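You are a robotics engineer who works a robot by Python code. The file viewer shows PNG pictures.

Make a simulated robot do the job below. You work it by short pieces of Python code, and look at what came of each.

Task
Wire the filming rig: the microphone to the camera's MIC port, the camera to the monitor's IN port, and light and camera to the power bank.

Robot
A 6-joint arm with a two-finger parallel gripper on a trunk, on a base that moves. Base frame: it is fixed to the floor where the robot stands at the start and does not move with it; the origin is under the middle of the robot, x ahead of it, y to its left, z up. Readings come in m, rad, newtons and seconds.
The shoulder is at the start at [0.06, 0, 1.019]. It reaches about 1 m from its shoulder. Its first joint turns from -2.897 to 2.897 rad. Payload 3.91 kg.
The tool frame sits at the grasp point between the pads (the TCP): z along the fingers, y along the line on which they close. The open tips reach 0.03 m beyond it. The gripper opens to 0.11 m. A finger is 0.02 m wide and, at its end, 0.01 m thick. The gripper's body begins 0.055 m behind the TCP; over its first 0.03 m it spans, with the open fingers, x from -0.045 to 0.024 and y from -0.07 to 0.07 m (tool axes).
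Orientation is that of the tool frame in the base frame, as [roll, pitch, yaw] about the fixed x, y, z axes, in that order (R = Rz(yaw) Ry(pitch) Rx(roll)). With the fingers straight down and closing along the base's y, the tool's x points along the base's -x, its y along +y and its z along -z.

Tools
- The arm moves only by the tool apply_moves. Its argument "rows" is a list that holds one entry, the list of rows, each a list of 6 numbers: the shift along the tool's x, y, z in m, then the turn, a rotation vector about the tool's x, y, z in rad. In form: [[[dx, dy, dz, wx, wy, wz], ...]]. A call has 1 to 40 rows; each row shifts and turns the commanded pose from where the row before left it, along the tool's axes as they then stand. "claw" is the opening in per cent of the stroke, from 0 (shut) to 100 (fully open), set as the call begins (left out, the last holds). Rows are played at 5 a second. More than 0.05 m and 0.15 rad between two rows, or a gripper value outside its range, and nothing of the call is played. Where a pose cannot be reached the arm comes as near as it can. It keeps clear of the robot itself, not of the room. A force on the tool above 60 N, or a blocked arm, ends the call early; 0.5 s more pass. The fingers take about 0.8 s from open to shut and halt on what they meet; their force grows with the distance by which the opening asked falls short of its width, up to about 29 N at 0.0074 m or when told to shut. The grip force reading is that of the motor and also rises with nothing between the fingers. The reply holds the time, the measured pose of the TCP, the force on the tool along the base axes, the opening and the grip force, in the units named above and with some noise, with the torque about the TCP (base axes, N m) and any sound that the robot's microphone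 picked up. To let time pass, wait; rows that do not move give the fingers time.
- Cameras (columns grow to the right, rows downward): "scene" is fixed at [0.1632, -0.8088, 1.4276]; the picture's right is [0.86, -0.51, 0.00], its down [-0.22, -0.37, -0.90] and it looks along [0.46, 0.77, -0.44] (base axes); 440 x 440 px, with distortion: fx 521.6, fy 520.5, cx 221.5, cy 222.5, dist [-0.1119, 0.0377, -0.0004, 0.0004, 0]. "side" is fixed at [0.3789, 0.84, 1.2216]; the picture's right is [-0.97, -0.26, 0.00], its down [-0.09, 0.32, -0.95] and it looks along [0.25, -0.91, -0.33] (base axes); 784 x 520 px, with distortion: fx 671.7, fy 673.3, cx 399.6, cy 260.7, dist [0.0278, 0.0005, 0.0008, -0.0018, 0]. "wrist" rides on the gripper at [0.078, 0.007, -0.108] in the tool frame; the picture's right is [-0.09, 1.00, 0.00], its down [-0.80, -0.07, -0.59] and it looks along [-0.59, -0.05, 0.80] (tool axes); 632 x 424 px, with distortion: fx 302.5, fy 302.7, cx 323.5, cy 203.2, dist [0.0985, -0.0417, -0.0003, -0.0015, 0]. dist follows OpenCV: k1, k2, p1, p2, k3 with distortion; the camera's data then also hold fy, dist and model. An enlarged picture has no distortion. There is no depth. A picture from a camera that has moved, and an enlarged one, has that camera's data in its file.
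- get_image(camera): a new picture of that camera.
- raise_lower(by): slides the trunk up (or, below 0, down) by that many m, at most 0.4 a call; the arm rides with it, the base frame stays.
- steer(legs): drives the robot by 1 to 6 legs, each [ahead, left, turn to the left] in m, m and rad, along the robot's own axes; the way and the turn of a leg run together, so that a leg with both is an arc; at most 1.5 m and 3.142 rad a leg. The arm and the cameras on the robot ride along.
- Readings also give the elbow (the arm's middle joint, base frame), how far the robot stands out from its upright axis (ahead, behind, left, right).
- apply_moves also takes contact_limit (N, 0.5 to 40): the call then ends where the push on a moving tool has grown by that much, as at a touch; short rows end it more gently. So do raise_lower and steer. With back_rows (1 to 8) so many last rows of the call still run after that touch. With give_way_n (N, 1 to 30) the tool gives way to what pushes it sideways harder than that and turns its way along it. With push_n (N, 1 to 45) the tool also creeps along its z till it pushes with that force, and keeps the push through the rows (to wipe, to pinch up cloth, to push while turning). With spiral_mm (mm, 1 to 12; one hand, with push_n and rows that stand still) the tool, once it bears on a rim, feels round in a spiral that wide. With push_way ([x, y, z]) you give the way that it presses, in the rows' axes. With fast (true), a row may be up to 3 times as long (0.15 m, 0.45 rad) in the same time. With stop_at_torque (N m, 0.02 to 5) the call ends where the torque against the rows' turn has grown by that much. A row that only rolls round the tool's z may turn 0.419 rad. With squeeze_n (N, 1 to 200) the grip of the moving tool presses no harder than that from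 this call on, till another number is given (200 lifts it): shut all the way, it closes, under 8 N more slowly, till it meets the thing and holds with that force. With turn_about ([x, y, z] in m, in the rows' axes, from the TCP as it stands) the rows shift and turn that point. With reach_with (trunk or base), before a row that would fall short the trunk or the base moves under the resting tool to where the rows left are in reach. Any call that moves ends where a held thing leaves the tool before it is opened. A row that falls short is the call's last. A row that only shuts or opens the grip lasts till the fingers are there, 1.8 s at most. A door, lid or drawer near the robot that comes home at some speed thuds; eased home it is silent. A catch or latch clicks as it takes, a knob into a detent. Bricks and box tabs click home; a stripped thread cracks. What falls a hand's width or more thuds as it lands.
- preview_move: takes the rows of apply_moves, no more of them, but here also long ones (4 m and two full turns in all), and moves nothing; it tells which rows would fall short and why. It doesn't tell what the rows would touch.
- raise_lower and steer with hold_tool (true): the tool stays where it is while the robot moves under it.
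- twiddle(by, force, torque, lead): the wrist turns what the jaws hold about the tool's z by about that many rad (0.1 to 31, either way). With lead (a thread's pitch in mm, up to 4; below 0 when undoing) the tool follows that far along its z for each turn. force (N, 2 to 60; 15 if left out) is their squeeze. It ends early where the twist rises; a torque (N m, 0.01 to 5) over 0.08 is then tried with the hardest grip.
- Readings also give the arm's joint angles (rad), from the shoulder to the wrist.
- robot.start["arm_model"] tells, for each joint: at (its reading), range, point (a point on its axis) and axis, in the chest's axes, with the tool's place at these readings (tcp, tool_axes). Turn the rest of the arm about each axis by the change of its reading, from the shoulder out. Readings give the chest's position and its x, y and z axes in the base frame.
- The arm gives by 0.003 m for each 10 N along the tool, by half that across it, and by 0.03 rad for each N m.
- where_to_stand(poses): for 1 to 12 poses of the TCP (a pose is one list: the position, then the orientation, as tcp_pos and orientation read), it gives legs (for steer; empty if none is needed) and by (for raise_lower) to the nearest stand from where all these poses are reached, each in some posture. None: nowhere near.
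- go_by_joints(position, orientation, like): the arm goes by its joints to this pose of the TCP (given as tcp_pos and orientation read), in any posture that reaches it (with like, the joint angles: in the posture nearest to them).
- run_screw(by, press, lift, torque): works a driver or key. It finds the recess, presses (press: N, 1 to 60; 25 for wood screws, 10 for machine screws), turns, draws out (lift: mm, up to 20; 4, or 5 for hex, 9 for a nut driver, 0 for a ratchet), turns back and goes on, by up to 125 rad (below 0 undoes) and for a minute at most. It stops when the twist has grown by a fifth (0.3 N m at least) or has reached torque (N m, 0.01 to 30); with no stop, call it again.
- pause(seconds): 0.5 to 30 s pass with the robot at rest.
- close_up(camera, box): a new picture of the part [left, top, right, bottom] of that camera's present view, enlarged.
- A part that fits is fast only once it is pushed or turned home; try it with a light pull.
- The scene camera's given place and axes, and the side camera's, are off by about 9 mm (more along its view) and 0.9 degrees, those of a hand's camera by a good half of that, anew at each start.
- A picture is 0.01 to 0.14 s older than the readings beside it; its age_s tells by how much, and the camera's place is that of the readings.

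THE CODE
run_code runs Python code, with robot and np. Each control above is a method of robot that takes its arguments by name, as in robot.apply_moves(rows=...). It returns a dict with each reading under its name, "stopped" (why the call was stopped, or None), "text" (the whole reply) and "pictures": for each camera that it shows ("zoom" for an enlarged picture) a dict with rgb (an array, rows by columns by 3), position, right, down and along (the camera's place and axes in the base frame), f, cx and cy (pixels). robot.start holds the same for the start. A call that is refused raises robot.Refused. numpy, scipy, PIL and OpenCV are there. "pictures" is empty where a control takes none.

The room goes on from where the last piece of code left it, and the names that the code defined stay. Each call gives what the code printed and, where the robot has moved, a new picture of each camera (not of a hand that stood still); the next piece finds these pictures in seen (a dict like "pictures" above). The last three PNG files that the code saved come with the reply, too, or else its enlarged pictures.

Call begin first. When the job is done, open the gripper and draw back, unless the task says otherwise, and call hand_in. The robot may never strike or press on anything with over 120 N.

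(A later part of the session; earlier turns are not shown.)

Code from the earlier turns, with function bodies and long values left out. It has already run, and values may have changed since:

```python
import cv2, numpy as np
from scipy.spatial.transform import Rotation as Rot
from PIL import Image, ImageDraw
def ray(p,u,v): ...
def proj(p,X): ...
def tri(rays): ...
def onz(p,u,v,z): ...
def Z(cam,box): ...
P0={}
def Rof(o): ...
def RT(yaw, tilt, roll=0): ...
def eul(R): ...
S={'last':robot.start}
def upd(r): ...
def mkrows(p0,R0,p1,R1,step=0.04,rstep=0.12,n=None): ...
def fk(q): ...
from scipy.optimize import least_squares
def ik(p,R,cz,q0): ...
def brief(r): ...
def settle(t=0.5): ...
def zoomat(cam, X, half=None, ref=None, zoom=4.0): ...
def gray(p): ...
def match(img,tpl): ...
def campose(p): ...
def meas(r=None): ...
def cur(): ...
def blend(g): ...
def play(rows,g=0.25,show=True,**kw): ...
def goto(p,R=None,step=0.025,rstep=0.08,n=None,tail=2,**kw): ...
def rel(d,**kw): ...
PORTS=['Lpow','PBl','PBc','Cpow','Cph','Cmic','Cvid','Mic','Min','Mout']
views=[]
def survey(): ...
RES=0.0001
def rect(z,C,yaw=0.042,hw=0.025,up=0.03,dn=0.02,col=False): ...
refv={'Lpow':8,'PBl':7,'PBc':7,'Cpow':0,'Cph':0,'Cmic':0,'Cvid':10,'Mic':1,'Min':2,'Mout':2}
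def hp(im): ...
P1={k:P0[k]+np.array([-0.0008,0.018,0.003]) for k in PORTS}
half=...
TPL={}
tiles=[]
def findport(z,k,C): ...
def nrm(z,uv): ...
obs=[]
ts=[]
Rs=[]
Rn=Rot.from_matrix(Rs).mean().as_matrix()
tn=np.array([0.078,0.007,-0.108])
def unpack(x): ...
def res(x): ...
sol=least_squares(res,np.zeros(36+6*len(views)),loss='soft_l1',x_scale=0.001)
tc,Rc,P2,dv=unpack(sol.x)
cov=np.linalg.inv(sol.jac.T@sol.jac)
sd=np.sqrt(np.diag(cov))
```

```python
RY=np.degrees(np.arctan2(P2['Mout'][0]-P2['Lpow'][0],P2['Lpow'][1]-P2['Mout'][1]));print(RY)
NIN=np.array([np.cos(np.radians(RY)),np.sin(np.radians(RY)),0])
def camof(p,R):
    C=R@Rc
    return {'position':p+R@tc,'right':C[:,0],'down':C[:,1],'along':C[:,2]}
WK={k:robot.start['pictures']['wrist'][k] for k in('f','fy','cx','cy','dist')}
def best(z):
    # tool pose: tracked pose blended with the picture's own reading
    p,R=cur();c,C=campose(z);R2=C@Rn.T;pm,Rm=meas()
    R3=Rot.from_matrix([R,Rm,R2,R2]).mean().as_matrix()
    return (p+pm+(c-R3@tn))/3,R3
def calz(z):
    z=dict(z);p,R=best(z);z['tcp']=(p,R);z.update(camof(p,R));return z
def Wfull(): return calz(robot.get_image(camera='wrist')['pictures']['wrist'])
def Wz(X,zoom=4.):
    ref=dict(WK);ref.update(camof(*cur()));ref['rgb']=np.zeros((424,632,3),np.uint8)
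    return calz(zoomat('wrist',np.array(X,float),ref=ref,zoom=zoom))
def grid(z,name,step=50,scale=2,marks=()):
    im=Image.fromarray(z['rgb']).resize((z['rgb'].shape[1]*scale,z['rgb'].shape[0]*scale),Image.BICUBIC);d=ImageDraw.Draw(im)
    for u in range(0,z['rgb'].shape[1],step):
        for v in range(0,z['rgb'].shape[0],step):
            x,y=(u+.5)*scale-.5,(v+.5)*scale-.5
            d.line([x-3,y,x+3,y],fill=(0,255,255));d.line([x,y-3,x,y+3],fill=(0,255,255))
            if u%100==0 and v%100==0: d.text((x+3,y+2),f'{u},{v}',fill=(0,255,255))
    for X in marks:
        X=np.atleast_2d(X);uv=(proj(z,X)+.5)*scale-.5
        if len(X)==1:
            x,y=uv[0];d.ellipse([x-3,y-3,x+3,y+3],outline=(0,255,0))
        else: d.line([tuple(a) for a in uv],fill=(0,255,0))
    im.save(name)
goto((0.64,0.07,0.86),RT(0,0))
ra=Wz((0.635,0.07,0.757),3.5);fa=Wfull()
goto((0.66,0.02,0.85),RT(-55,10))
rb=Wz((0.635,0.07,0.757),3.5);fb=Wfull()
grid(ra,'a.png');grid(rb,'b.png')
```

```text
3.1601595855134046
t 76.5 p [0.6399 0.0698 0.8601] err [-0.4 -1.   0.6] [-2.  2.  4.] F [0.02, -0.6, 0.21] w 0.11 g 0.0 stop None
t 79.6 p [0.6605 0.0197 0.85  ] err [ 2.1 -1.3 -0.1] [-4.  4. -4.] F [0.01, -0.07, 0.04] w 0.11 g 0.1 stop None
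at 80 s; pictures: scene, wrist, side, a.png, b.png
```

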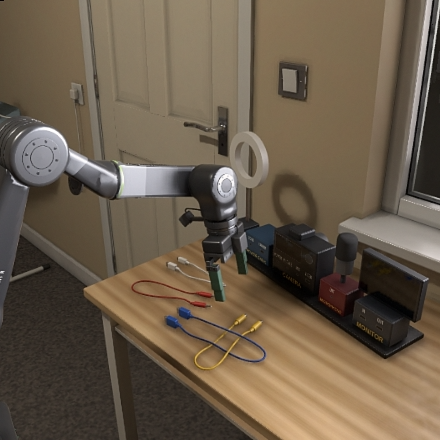

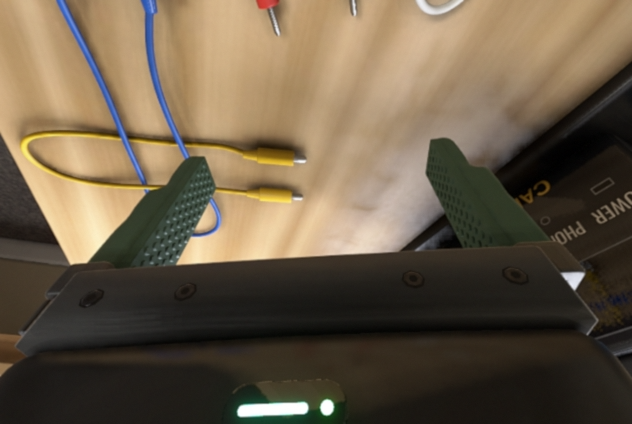

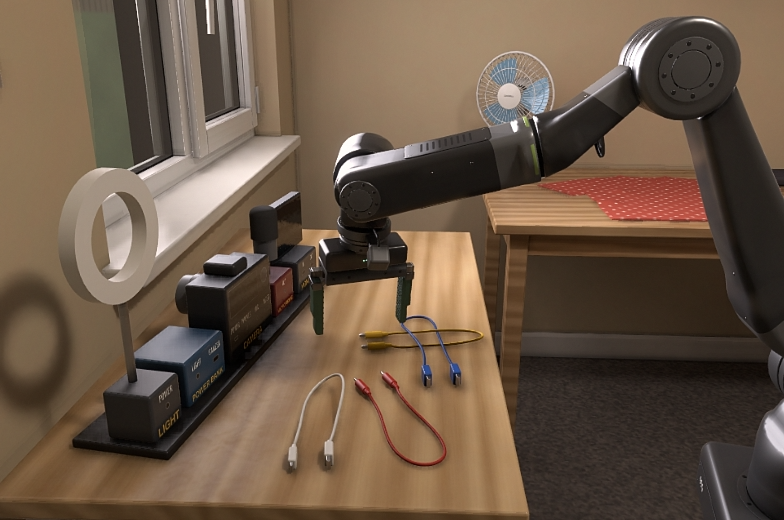

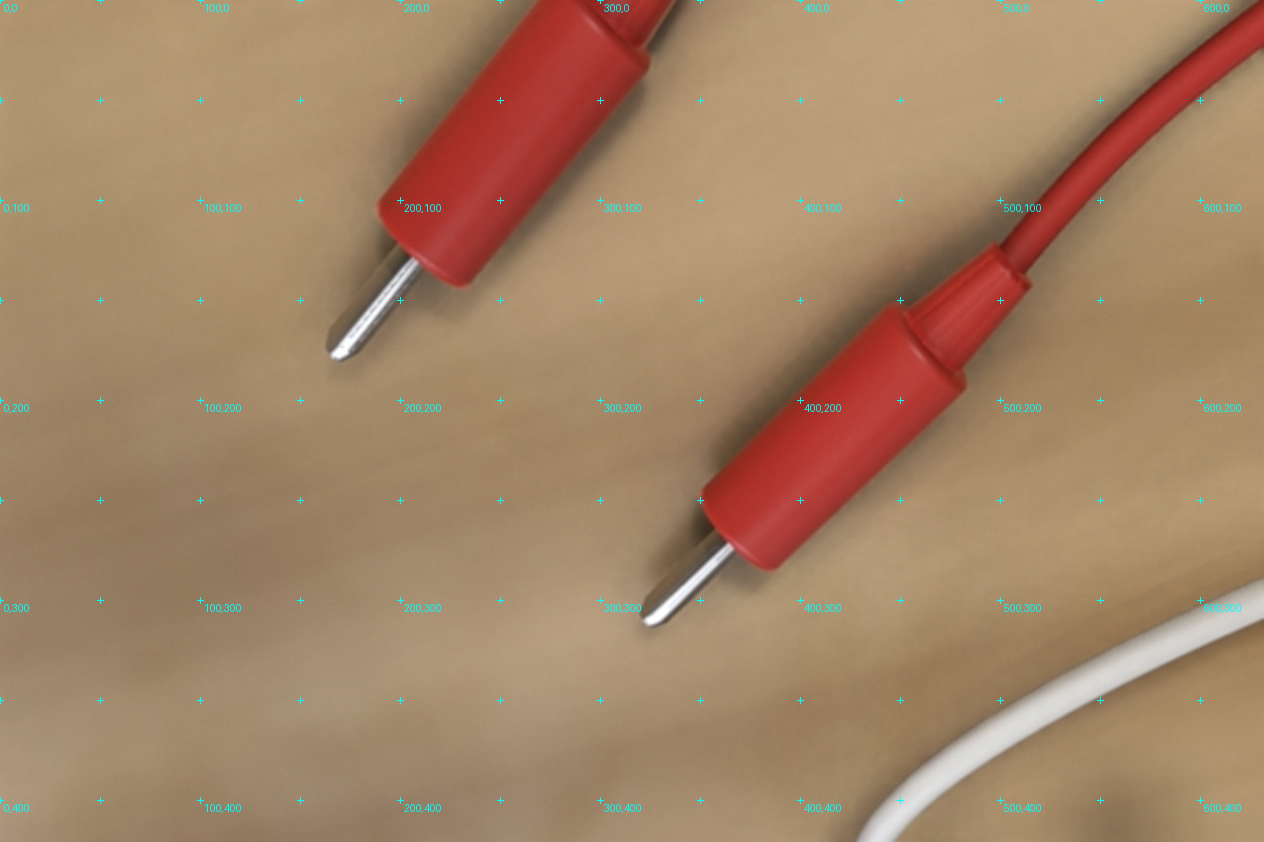

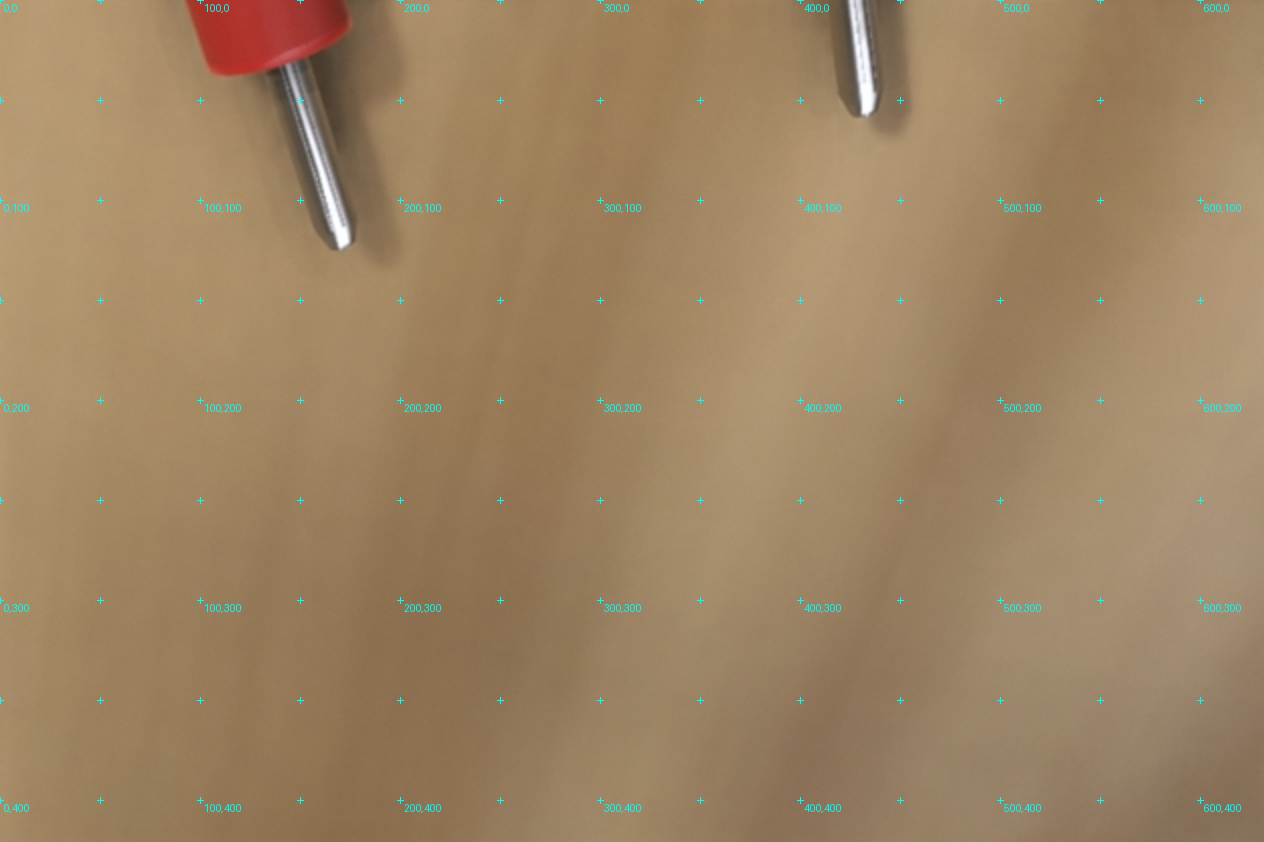

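```python
def r2x(z,x,y): return ray(z,(x+.5)/2-.5,(y+.5)/2-.5)
def on2(z,x,y,h): return onz(z,(x+.5)/2-.5,(y+.5)/2-.5,h)
print(tri([r2x(ra,648,622),r2x(rb,863,113)]),tri([r2x(ra,336,356),r2x(rb,342,246)]))
h=0.76
for nm,pp in {'r1':[(647,623),(738,533),(932,343),(1015,265),(702,495),(775,571)],'r2':[(335,358),(423,248),(612,25),(378,207),(467,287)]}.items():
    Q=np.array([on2(ra,*a,h) for a in pp]);print(nm,Q,np.linalg.norm(Q-Q[0],axis=1),np.linalg.norm(Q[-1]-Q[-2]),np.degrees(np.arctan2(*(Q[0]-Q[2])[1::-1])))
```

```text
(array([0.6555, 0.0691, 0.7605]), [0.0002, 0.0002]) (array([0.6253, 0.0415, 0.7612]), [0.0001, 0.0001])
r1 [[0.656  0.0689 0.76  ]
 [0.6468 0.079  0.76  ]
 [0.6291 0.0989 0.76  ]
 [0.6224 0.1068 0.76  ]
 [0.6425 0.0756 0.76  ]
 [0.6512 0.0826 0.76  ]] [0.     0.0136 0.0403 0.0507 0.015  0.0145] 0.011138585468609992 -48.14978506943405
r2 [[0.6259 0.041  0.76  ]
 [0.6163 0.0511 0.76  ]
 [0.5987 0.0707 0.76  ]
 [0.6123 0.0475 0.76  ]
 [0.6202 0.0548 0.76  ]] [0.     0.0139 0.0403 0.015  0.0149] 0.010751472908797936 -47.48296204601454
at 80 s; pictures: none, as the robot has not moved
```

```python
ZT=0.755
wmask=np.zeros((424,632),np.uint8)
cv2.fillPoly(wmask,[np.array([(0,0),(631,0),(631,232),(556,234),(497,165),(448,130),(420,133),(420,175),(450,243),(188,258),(222,188),(210,150),(180,152),(80,258),(0,262)])],1)
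def topview(pics,xr=(0.42,0.92),yr=(-0.42,0.42),res=0.0007,h=0.759,name='top.png',masks=True,marks=()):
    xs=np.arange(xr[1],xr[0],-res);ys=np.arange(yr[1],yr[0],-res)
    X,Y=np.meshgrid(xs,ys,indexing='ij');Q=np.stack([X.ravel(),Y.ravel(),np.full(X.size,h)],1)
    out=np.zeros(X.shape+(3,),np.uint8);bestd=np.full(X.shape,9.)
    for p in pics:
        D=Q-p['position'];c=np.stack([D@p['right'],D@p['down'],D@p['along']],1)
        x,y=c[:,0]/c[:,2],c[:,1]/c[:,2];r2=x*x+y*y;k=p.get('dist',np.zeros(5))
        s=1+k[0]*r2+k[1]*r2*r2
        u=((x*s+2*k[2]*x*y+k[3]*(r2+2*x*x))*p['f']+p['cx']).reshape(X.shape).astype(np.float32)
        v=((y*s+k[2]*(r2+2*y*y)+2*k[3]*x*y)*p.get('fy',p['f'])+p['cy']).reshape(X.shape).astype(np.float32)
        im=cv2.remap(np.ascontiguousarray(p['rgb']),u,v,cv2.INTER_CUBIC)
        m=wmask if (masks and p['rgb'].shape[:2]==(424,632) and 'dist' in p) else np.ones(p['rgb'].shape[:2],np.uint8)
        ok=(cv2.remap(m,u,v,cv2.INTER_NEAREST)>0)&((c[:,2]>0)&(r2<1.6)).reshape(X.shape)
        d=(np.linalg.norm(D[:,:2],axis=1)/np.abs(D[:,2])).reshape(X.shape)
        w=ok&(d<bestd);out[w]=im[w];bestd[w]=d[w]
    im=Image.fromarray(out);dr=ImageDraw.Draw(im)
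    st=0.05 if res>0.0003 else 0.01
    for gx in np.arange(np.ceil(xr[0]/st)*st,xr[1],st):
        for gy in np.arange(np.ceil(yr[0]/st)*st,yr[1],st):
            a,b=(yr[1]-gy)/res,(xr[1]-gx)/res
            dr.line([a-3,b,a+3,b],fill=(0,255,255));dr.line([a,b-3,a,b+3],fill=(0,255,255))
        dr.text((2,(xr[1]-gx)/res-5),f'{gx:.2f}',fill=(0,255,255))
    for gy in np.arange(np.ceil(yr[0]/st)*st,yr[1],st): dr.text(((yr[1]-gy)/res-10,2),f'{gy:.2f}',fill=(0,255,255))
    for M in marks:
        M=np.atleast_2d(M);pp=[((yr[1]-a[1])/res,(xr[1]-a[0])/res) for a in M]
        if len(pp)==1: dr.ellipse([pp[0][0]-3,pp[0][1]-3,pp[0][0]+3,pp[0][1]+3],outline=(0,255,0))
        else: dr.line(pp,fill=(0,255,0))
    im.save(name)
tops=[]
for p in [(0.60,0.18,1.0),(0.60,-0.1,1.0)]:
    goto(p,RT(0,-15));tops.append(Wfull())
topview(tops)
```

```text
t 83.4 p [0.5995 0.174  0.995 ] err [-0.5 -6.  -5. ] [ -8. -13. -27.] F [0.4, 0.4, -0.6] w 0.11 g 0.0 stop None
t 86.8 p [ 0.6005 -0.1002  0.9998] err [ 1.8 -0.7 -0.9] [ 2. -2. -1.] F [0.09, -0.27, -0.05] w 0.11 g 0.1 stop None
at 87 s; pictures: scene, wrist, side, top.png
```

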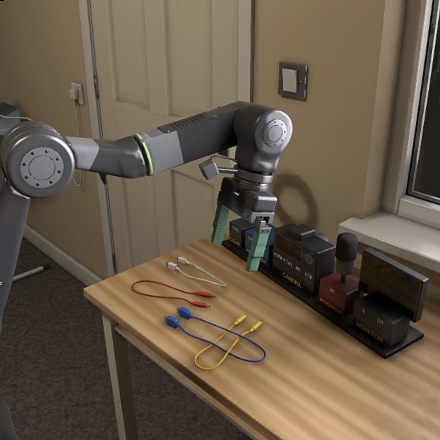

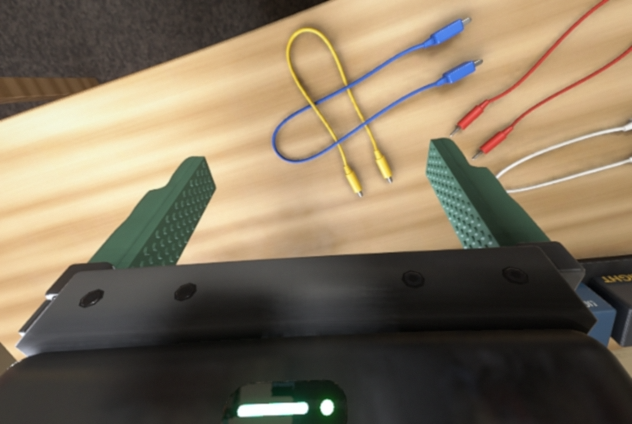

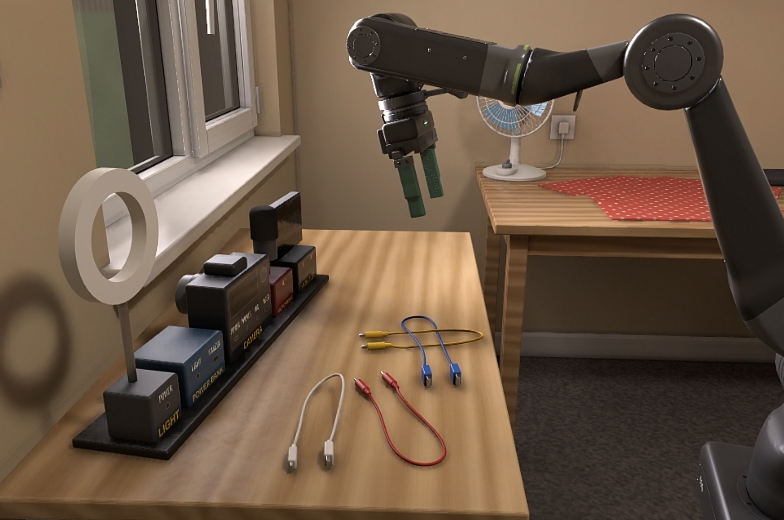

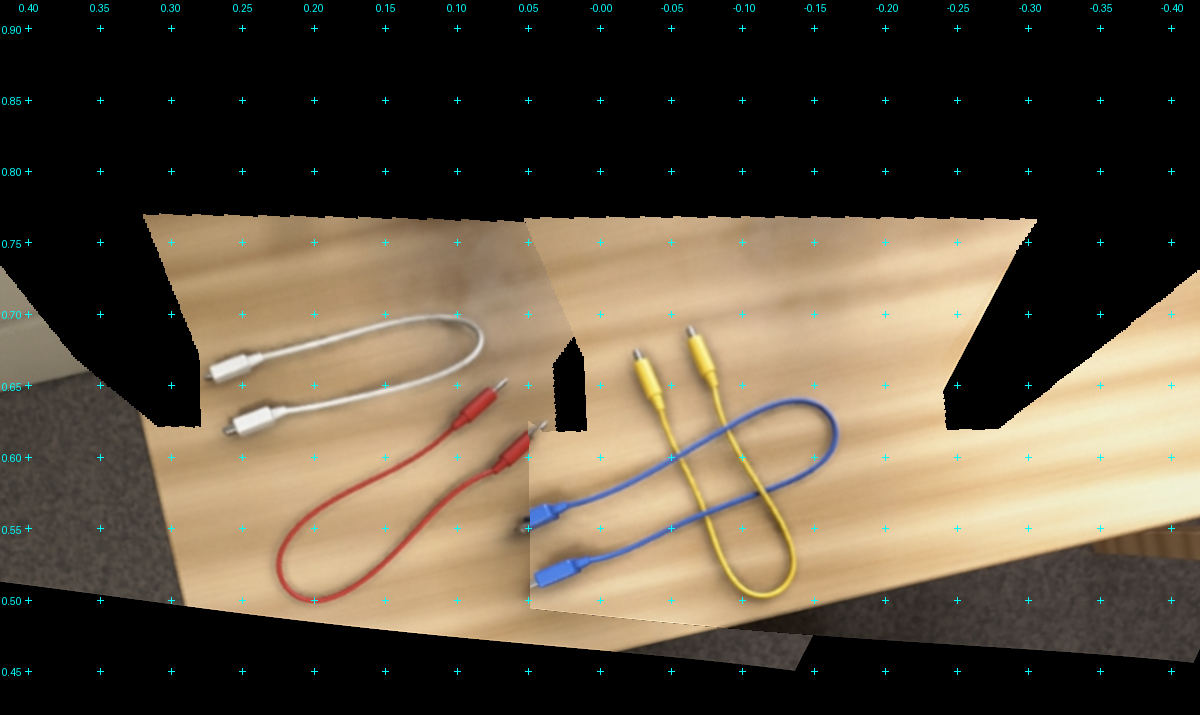

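```python
goto((0.60,-0.02,0.88),RT(10,-5))
ba=Wz((0.54,0.035,0.765),3.2)
goto((0.545,0.04,0.86),RT(105,5))
bb=Wz((0.54,0.035,0.765),3.2)
grid(ba,'a.png');grid(bb,'b.png')
```

```text
t 88.8 p [ 0.5999 -0.0197  0.8802] err [-0.5  1.2  0.9] [-1. -3.  3.] F [0.12, 0.34, -0.33] w 0.11 g 0.1 stop None
t 93.4 p [0.5454 0.0404 0.8595] err [ 1.6  1.5 -1.9] [ 2. -1.  6.] F [-0.14, -0.04, -0.4] w 0.11 g 0.1 stop None
at 93 s; pictures: scene, wrist, side, a.png, b.png
```

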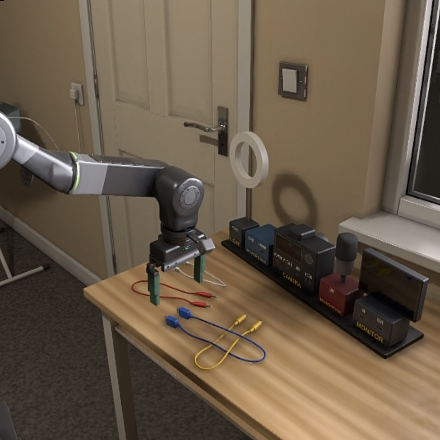

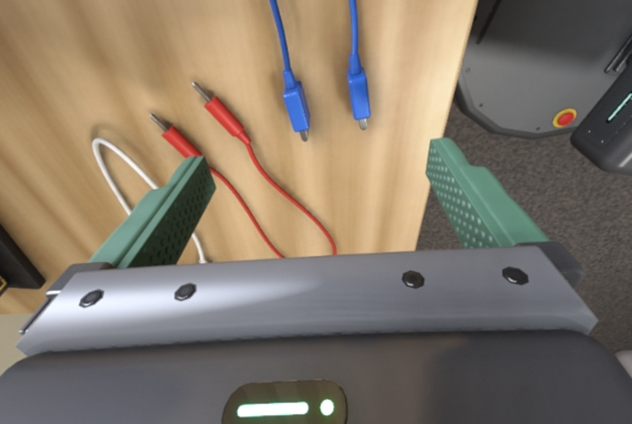

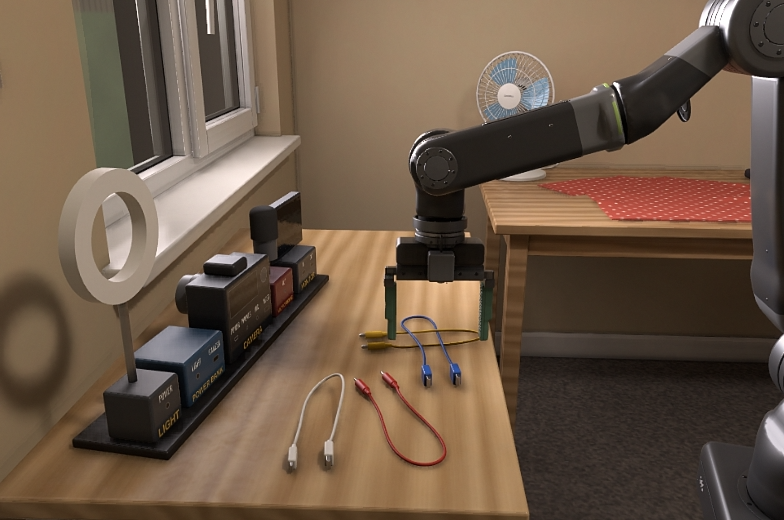

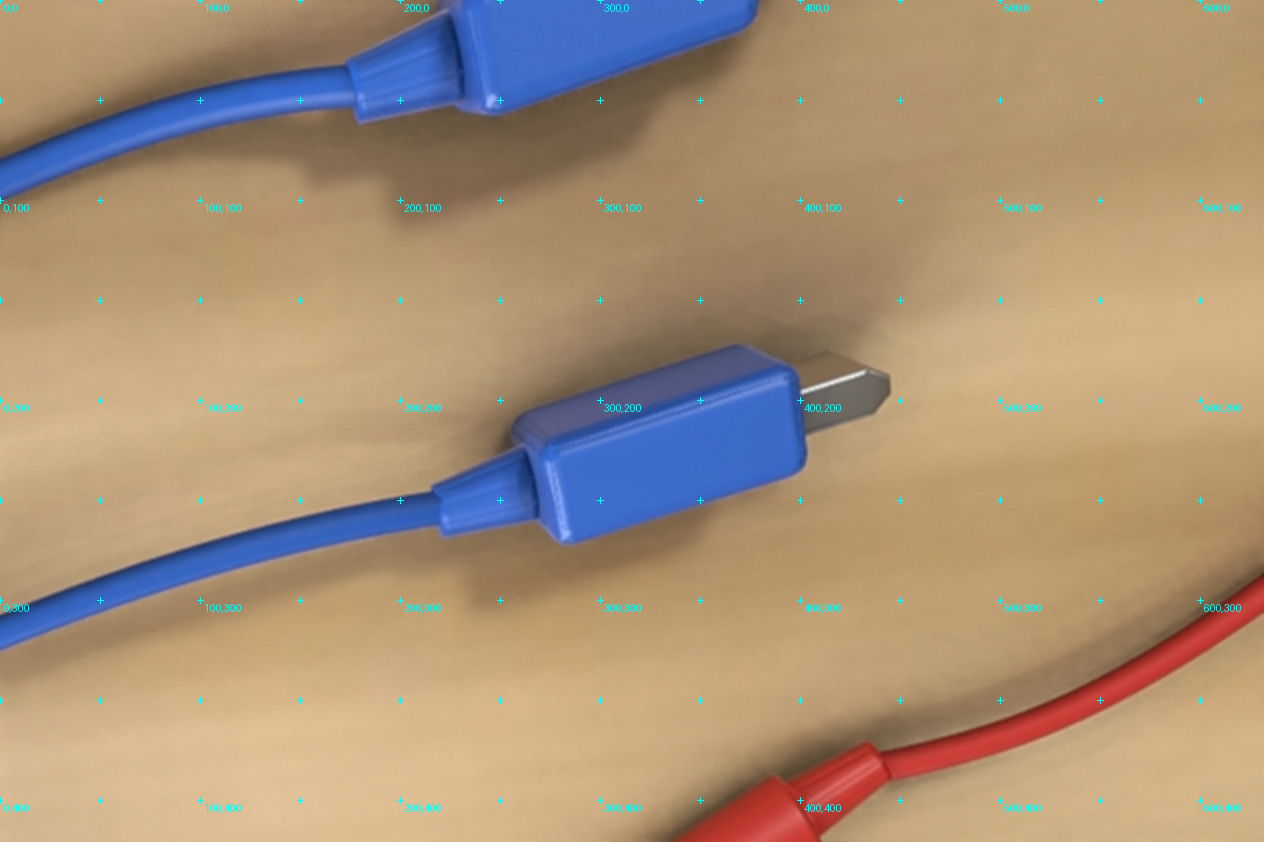

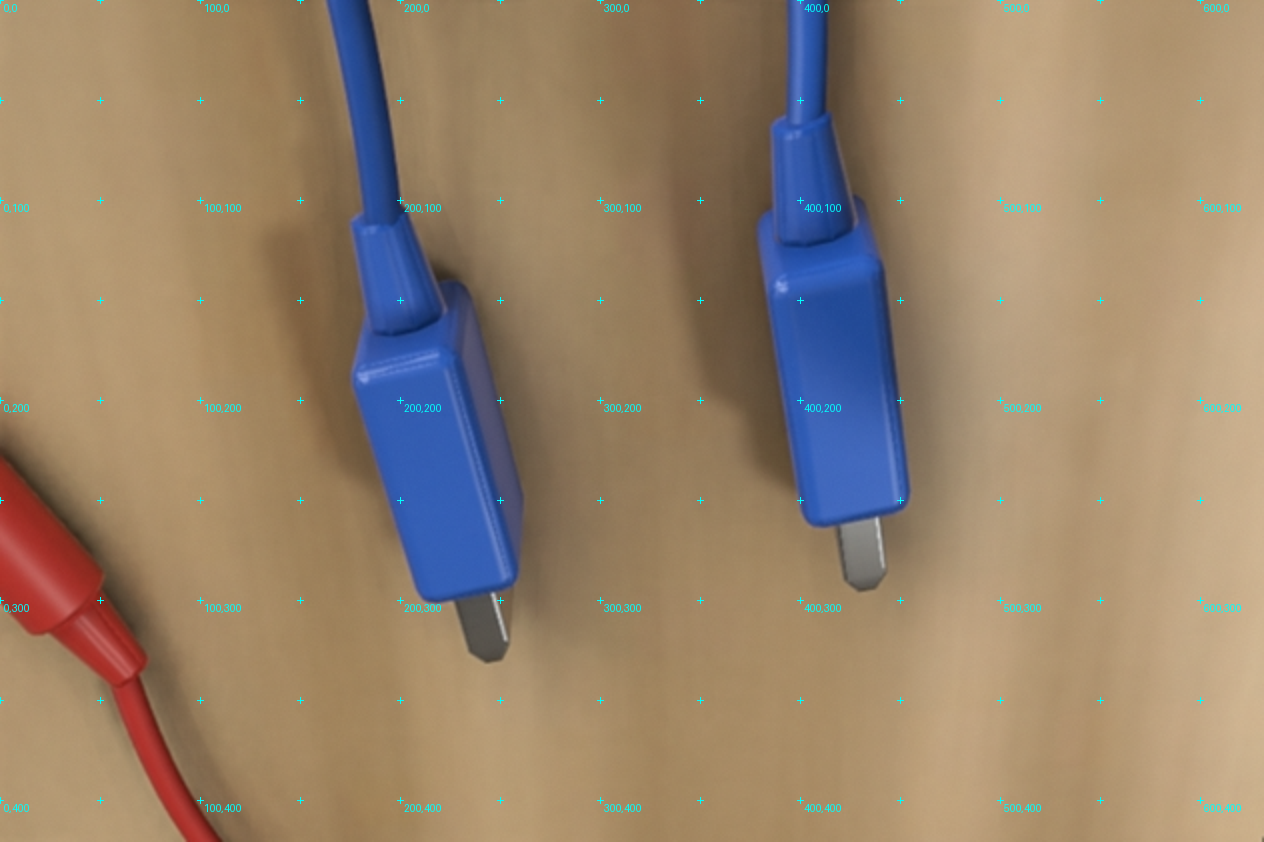

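```python
for nm,a,b in [('r-',(546,447),(452,353)),('r+',(568,543),(354,376)),('f-',(796,369),(517,583)),('f+',(807,468),(423,602)),('tip',(890,384),(492,660)),('rel',(438,510),(381,222)),('br-',(512,418),(467,281)),('rel2',(354,91),(803,122)),('b2r+',(495,114),(772,285)),('b2f+',(757,22),(808,527))]:
    print(nm,*tri([r2x(ba,*a),r2x(bb,*b)]))
```

```text
r- [0.5598 0.0305 0.7705] [0.0003, 0.0003]
r+ [0.5691 0.0352 0.769 ] [0.0002, 0.0002]
f- [0.55   0.0542 0.7701] [0.0001, 0.0001]
f+ [0.5594 0.0583 0.7697] [0.0003, 0.0003]
tip [0.5509 0.0654 0.7672] [0.0003, 0.0003]
rel [0.5682 0.0218 0.7634] [0.0003, 0.0003]
br- [0.5594 0.0299 0.753 ] [0.0001, 0.0001]
rel2 [0.5301 0.0061 0.762 ] [0.0001, 0.0001]
b2r+ [0.5306 0.0191 0.7693] [0.0001, 0.0001]
b2f+ [0.5211 0.0419 0.7711] [0.0002, 0.0002]
at 93 s; pictures: none, as the robot has not moved
```

```python
def grip(w,n=5,**kw):
    return play([[0.]*6]*n,claw=float(np.clip(w/0.11*100,0,100)),g=0.1,**kw)
def fing(w,pose=None):
    p,R=pose or cur();out=[]
    for s in(-1,1):
        y=s*w/2
        out.append(np.array([p+R@a for a in [(0.01,y,-0.02),(0.01,y,0.03),(-0.01,y,0.03),(-0.01,y,-0.02)]]))
    return out
def tipgoal(X,R,off=(0,0,0.03)): return np.array(X,float)-R@np.array(off)
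R=RT(112.6,0)
goto(tipgoal((0.5596,0.0446,0.80),R),R)
grip(0.0)
z=Wz(cur()[0]+R@[0,0,0.02],4);grid(z,'a.png',marks=fing(0,z['tcp']))
grip(0.024)
z=Wz(cur()[0]+R@[0,0,0.035],3);grid(z,'b.png',marks=fing(S['last']['width'],z['tcp']))
```

```text
t 94.5 p [0.5602 0.0448 0.8299] err [ 2.5  0.8 -0.3] [-0. -5.  2.] F [0.69, 0.02, 0.05] w 0.11 g 0.0 stop None
t 96.2 p [0.5604 0.0448 0.8299] err [ 1.8  0.4 -0.1] [-3.  3.  1.] F [0.01, -0.13, 0.03] w 0.0001 g 22.6 stop None
t 97.8 p [0.5606 0.0449 0.8299] err [ 2.2  0.5 -0.5] [-2.  3.  1.] F [0.0, 0.27, 0.3] w 0.0241 g 0.1 stop None
at 98 s; pictures: scene, wrist, side, a.png, b.png
```

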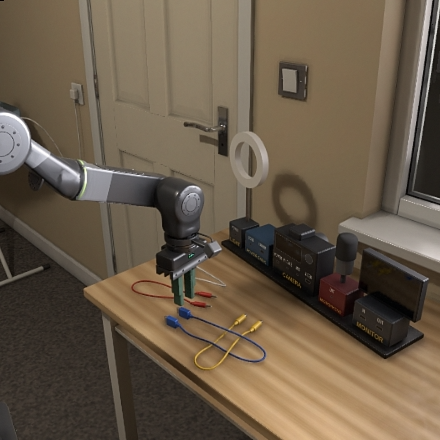

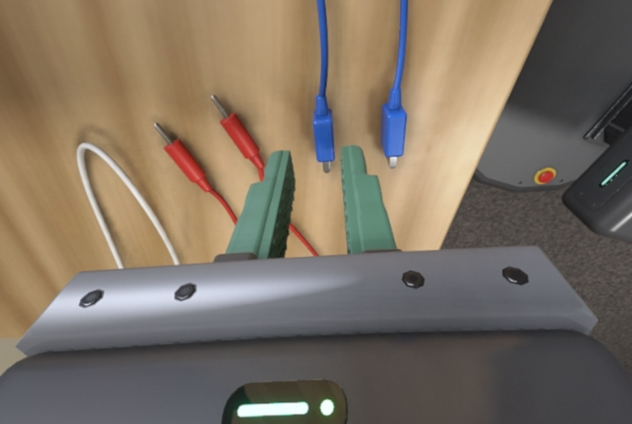

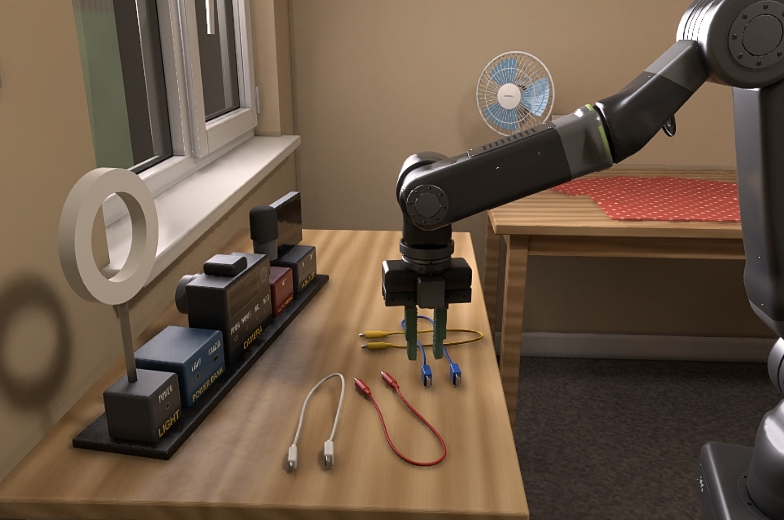

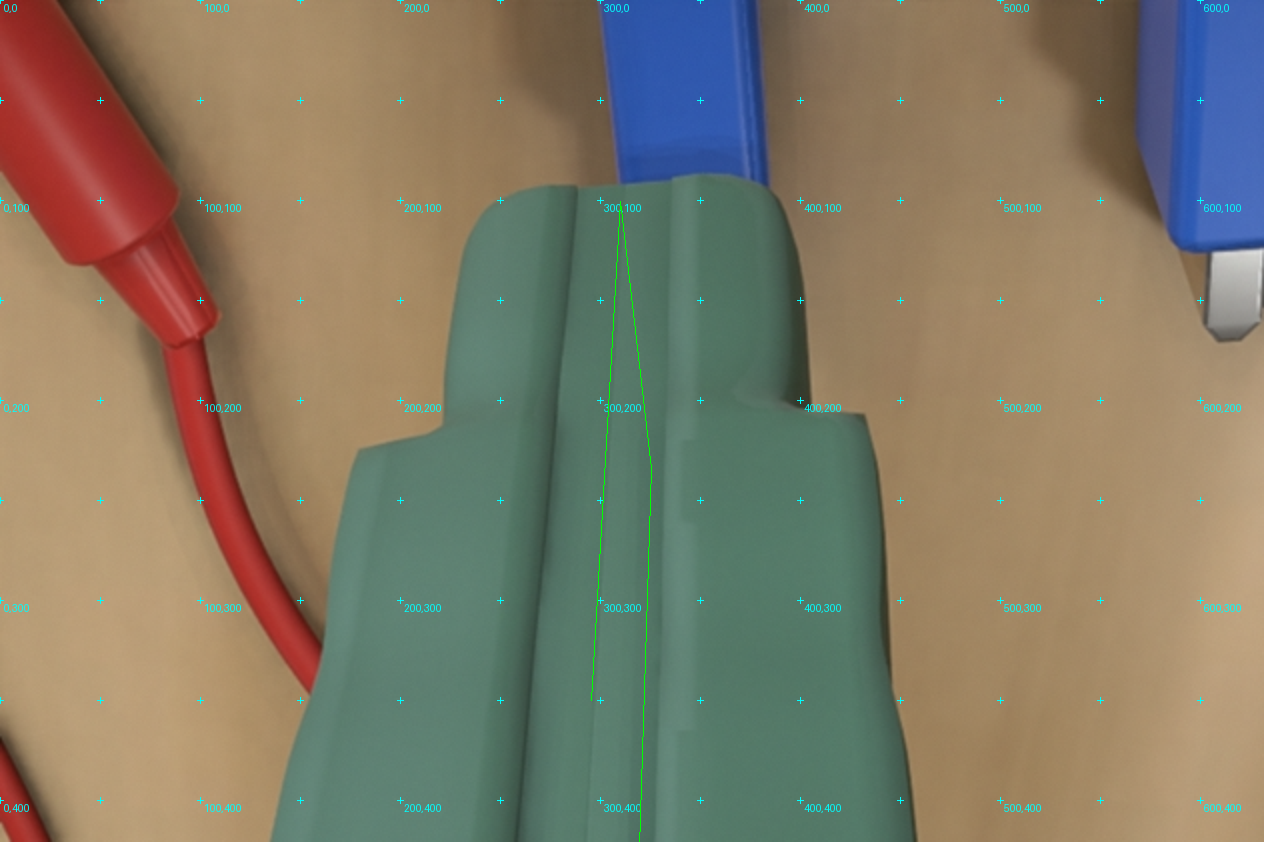

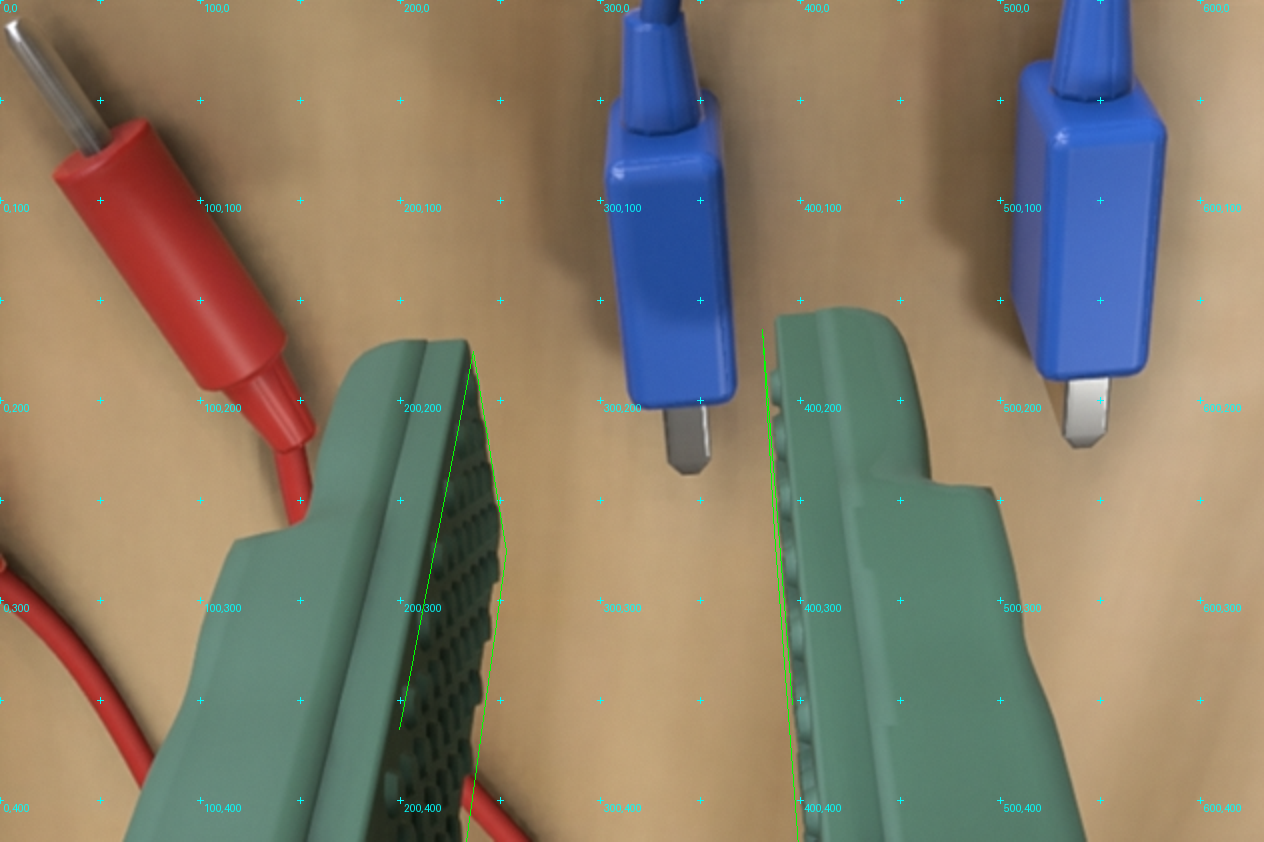

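```python
goto(tipgoal((0.5596,0.0446,0.765),R),R,step=0.012)
r=rel((0,0,-0.016),step=0.001,contact_limit=3,tail=0)
print(r['text'])
brief(settle())
z=Wz(cur()[0]+R@[0,0,0.025],3);grid(z,'b.png')
```

```text
t 98.9 p [0.5595 0.0448 0.795 ] err [-0.2  0.8 -0.1] [-2.  2.  1.] F [-0.27, -0.07, 0.55] w 0.0241 g 0.1 stop None
t 101.1 p [0.5594 0.0453 0.7898] err [-0.1  0.5 10.8] [-1.  2.  1.] F [0.1, -0.2, -0.5] w 0.0241 g 0.0 stop stopped in row 8: the force on the tool changed by as much as was asked; the commanded pose now lies on the row's line, as far along as the tool got
clock: 101.1
tcp_pos: [0.5594, 0.0453, 0.7898]
orientation: [3.139, -0.001, -1.175]
ft_force: [0.1, -0.2, -0.5]
ft_torque: [0.01, 0.01, -0.02]
width: 0.0241
finger_force: 0.0
joint angles: [-0.222, 0.592, 0.0, 1.452, -0.002, 1.1, -1.745]
elbow: [0.2538, 0.0421, 1.2043]
joints allow a turn about the tool's z of: [4.712, -1.222]
trunk travel left (down, up): [-0.235, 0.305]
robot x, y, heading: [0.0018, -0.0017, 0.005]
stands out: [0.62, 0.28, 0.28, 0.28]
chest position: [0.0006, 0.0001, 0.8185]
chest axes: [[1.0, 0.0, -0.0012], [0.0, 1.0, -0.0003], [0.0012, 0.0003, 1.0]]
stopped in row 8: the force on the tool changed by as much as was asked; the commanded pose now lies on the row's line, as far along as the tool got
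t 101.6 p [0.5595, 0.0453, 0.7898] o [3.139, -0.001, -1.175] F [0.3, 0.3, -0.6] w 0.0241 g 0.1 stop None
at 102 s; pictures: scene, wrist, side, b.png
```

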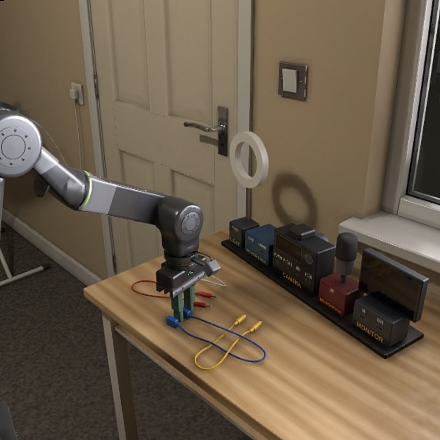

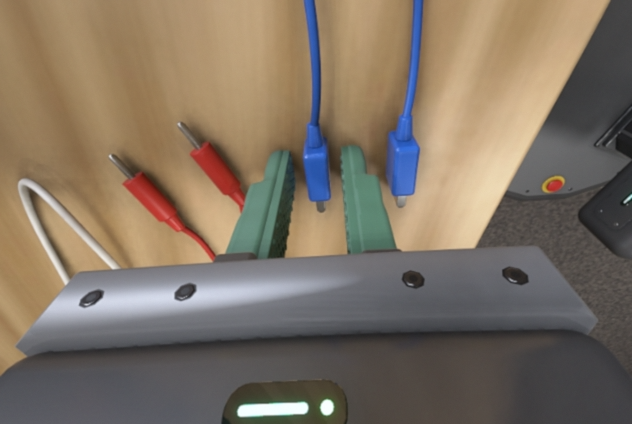

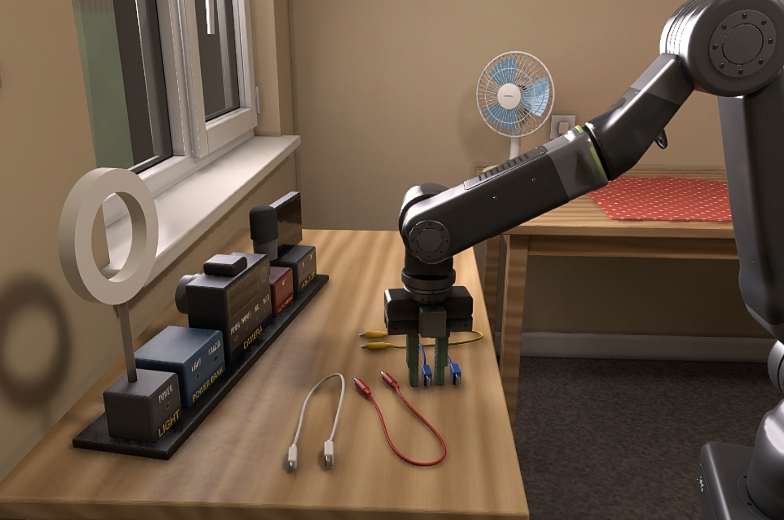

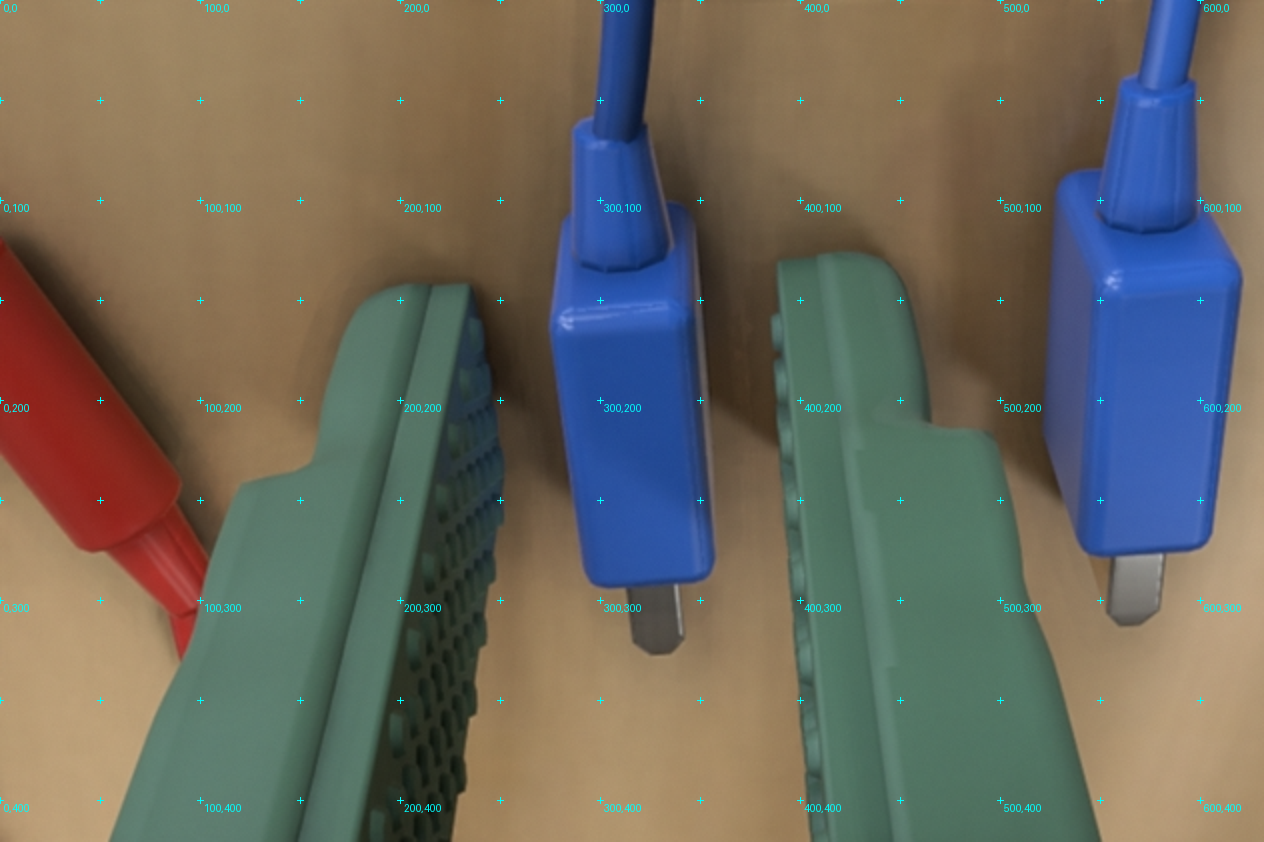

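```python
r=rel((0,0,-0.010),step=0.0007,contact_limit=5,tail=0)
r=settle(1.0);print(r['text'])
```

```text
t 103.0 p [0.5601 0.0464 0.791 ] err [ 0.7  1.1 11.2] [ 0. -0. -0.] F [0.7, 0.2, -1.2] w 0.0241 g 0.1 stop stopped in row 5: the force on the tool changed by as much as was asked; the commanded pose now lies on the row's line, as far along as the tool got
clock: 104.0
tcp_pos: [0.5601, 0.0462, 0.7911]
orientation: [3.139, -0.001, -1.175]
ft_force: [0.8, -0.3, -0.1]
mean force: [-0.01, 0.28, -0.29]
ft_torque: [0.02, 0.04, 0.0]
width: 0.0241
finger_force: 0.0
joint angles: [-0.223, 0.593, 0.0, 1.449, -0.002, 1.1, -1.744]
elbow: [0.2538, 0.0421, 1.2043]
trunk travel left (down, up): [-0.235, 0.305]
robot x, y, heading: [0.0018, -0.0017, 0.005]
stands out: [0.621, 0.28, 0.28, 0.28]
chest position: [0.0006, 0.0001, 0.8185]
chest axes: [[1.0, 0.0, -0.0012], [0.0, 1.0, -0.0003], [0.0012, 0.0003, 1.0]]
at 104 s; pictures: scene, wrist, side
```

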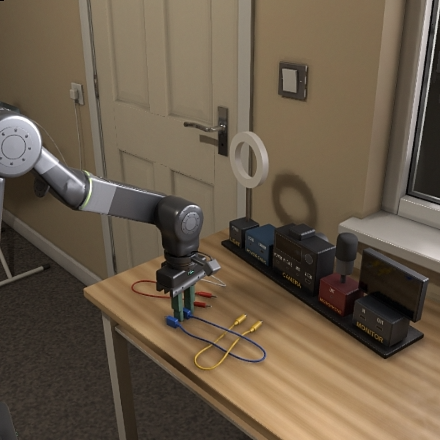

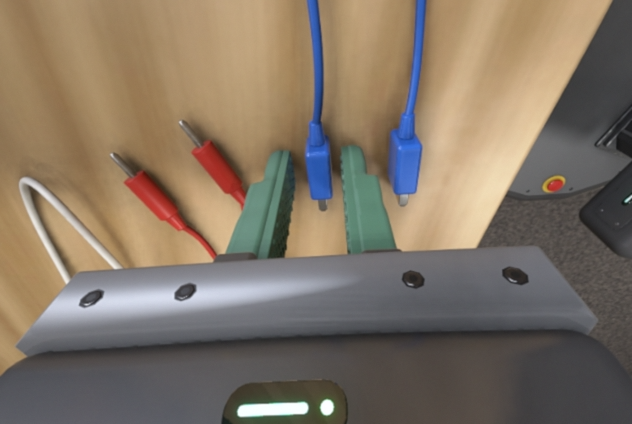

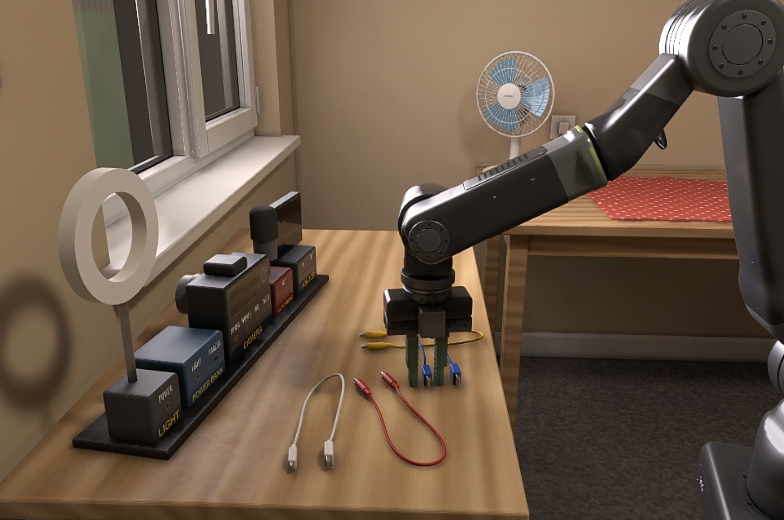

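```python
a=Z('side',[380,335,490,408]);b=Z('scene',[150,275,224,349])
```

```text
at 104 s; pictures: 244_zoom.png, 245_zoom.png
```

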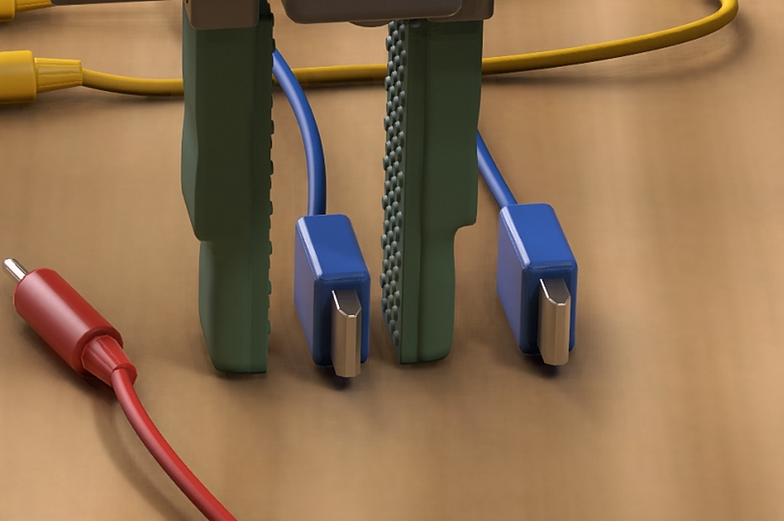

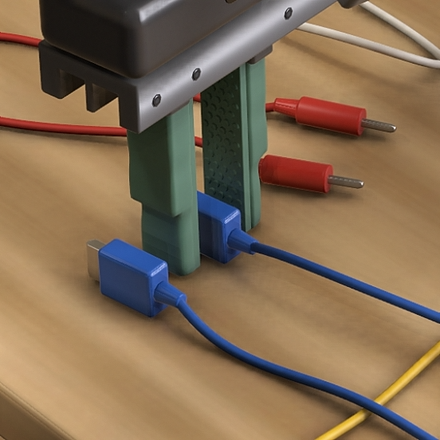

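```python
TIP=0.0345
goto((0.5592,0.0446,0.7995),RT(112.6,0),step=0.004)
grip(0,n=7,squeeze_n=20)
rel((0.005,-0.005,0.05),step=0.008)
a=Z('side',[340,270,500,410]);b=Z('scene',[140,250,280,390])
```

```text
t 105.7 p [0.5589 0.0444 0.7992] err [-1.4 -0.8 -1.3] [-2.  2.  1.] F [-0.38, -0.15, -0.03] w 0.0241 g 0.0 stop None
t 108.5 p [0.5588 0.0444 0.7991] err [-0.1 -0.3 -0.4] [8. 2. 2.] F [-0.13, 0.03, 0.72] w 0.0099 g 17.3 stop None
t 110.6 p [0.564  0.0392 0.8491] err [ 0.8 -0.6 -0.1] [7. 2. 2.] F [-0.3, 0.31, 0.22] w 0.0099 g 17.1 stop None
at 111 s; pictures: scene, wrist, side, 249_zoom.png, 250_zoom.png
```

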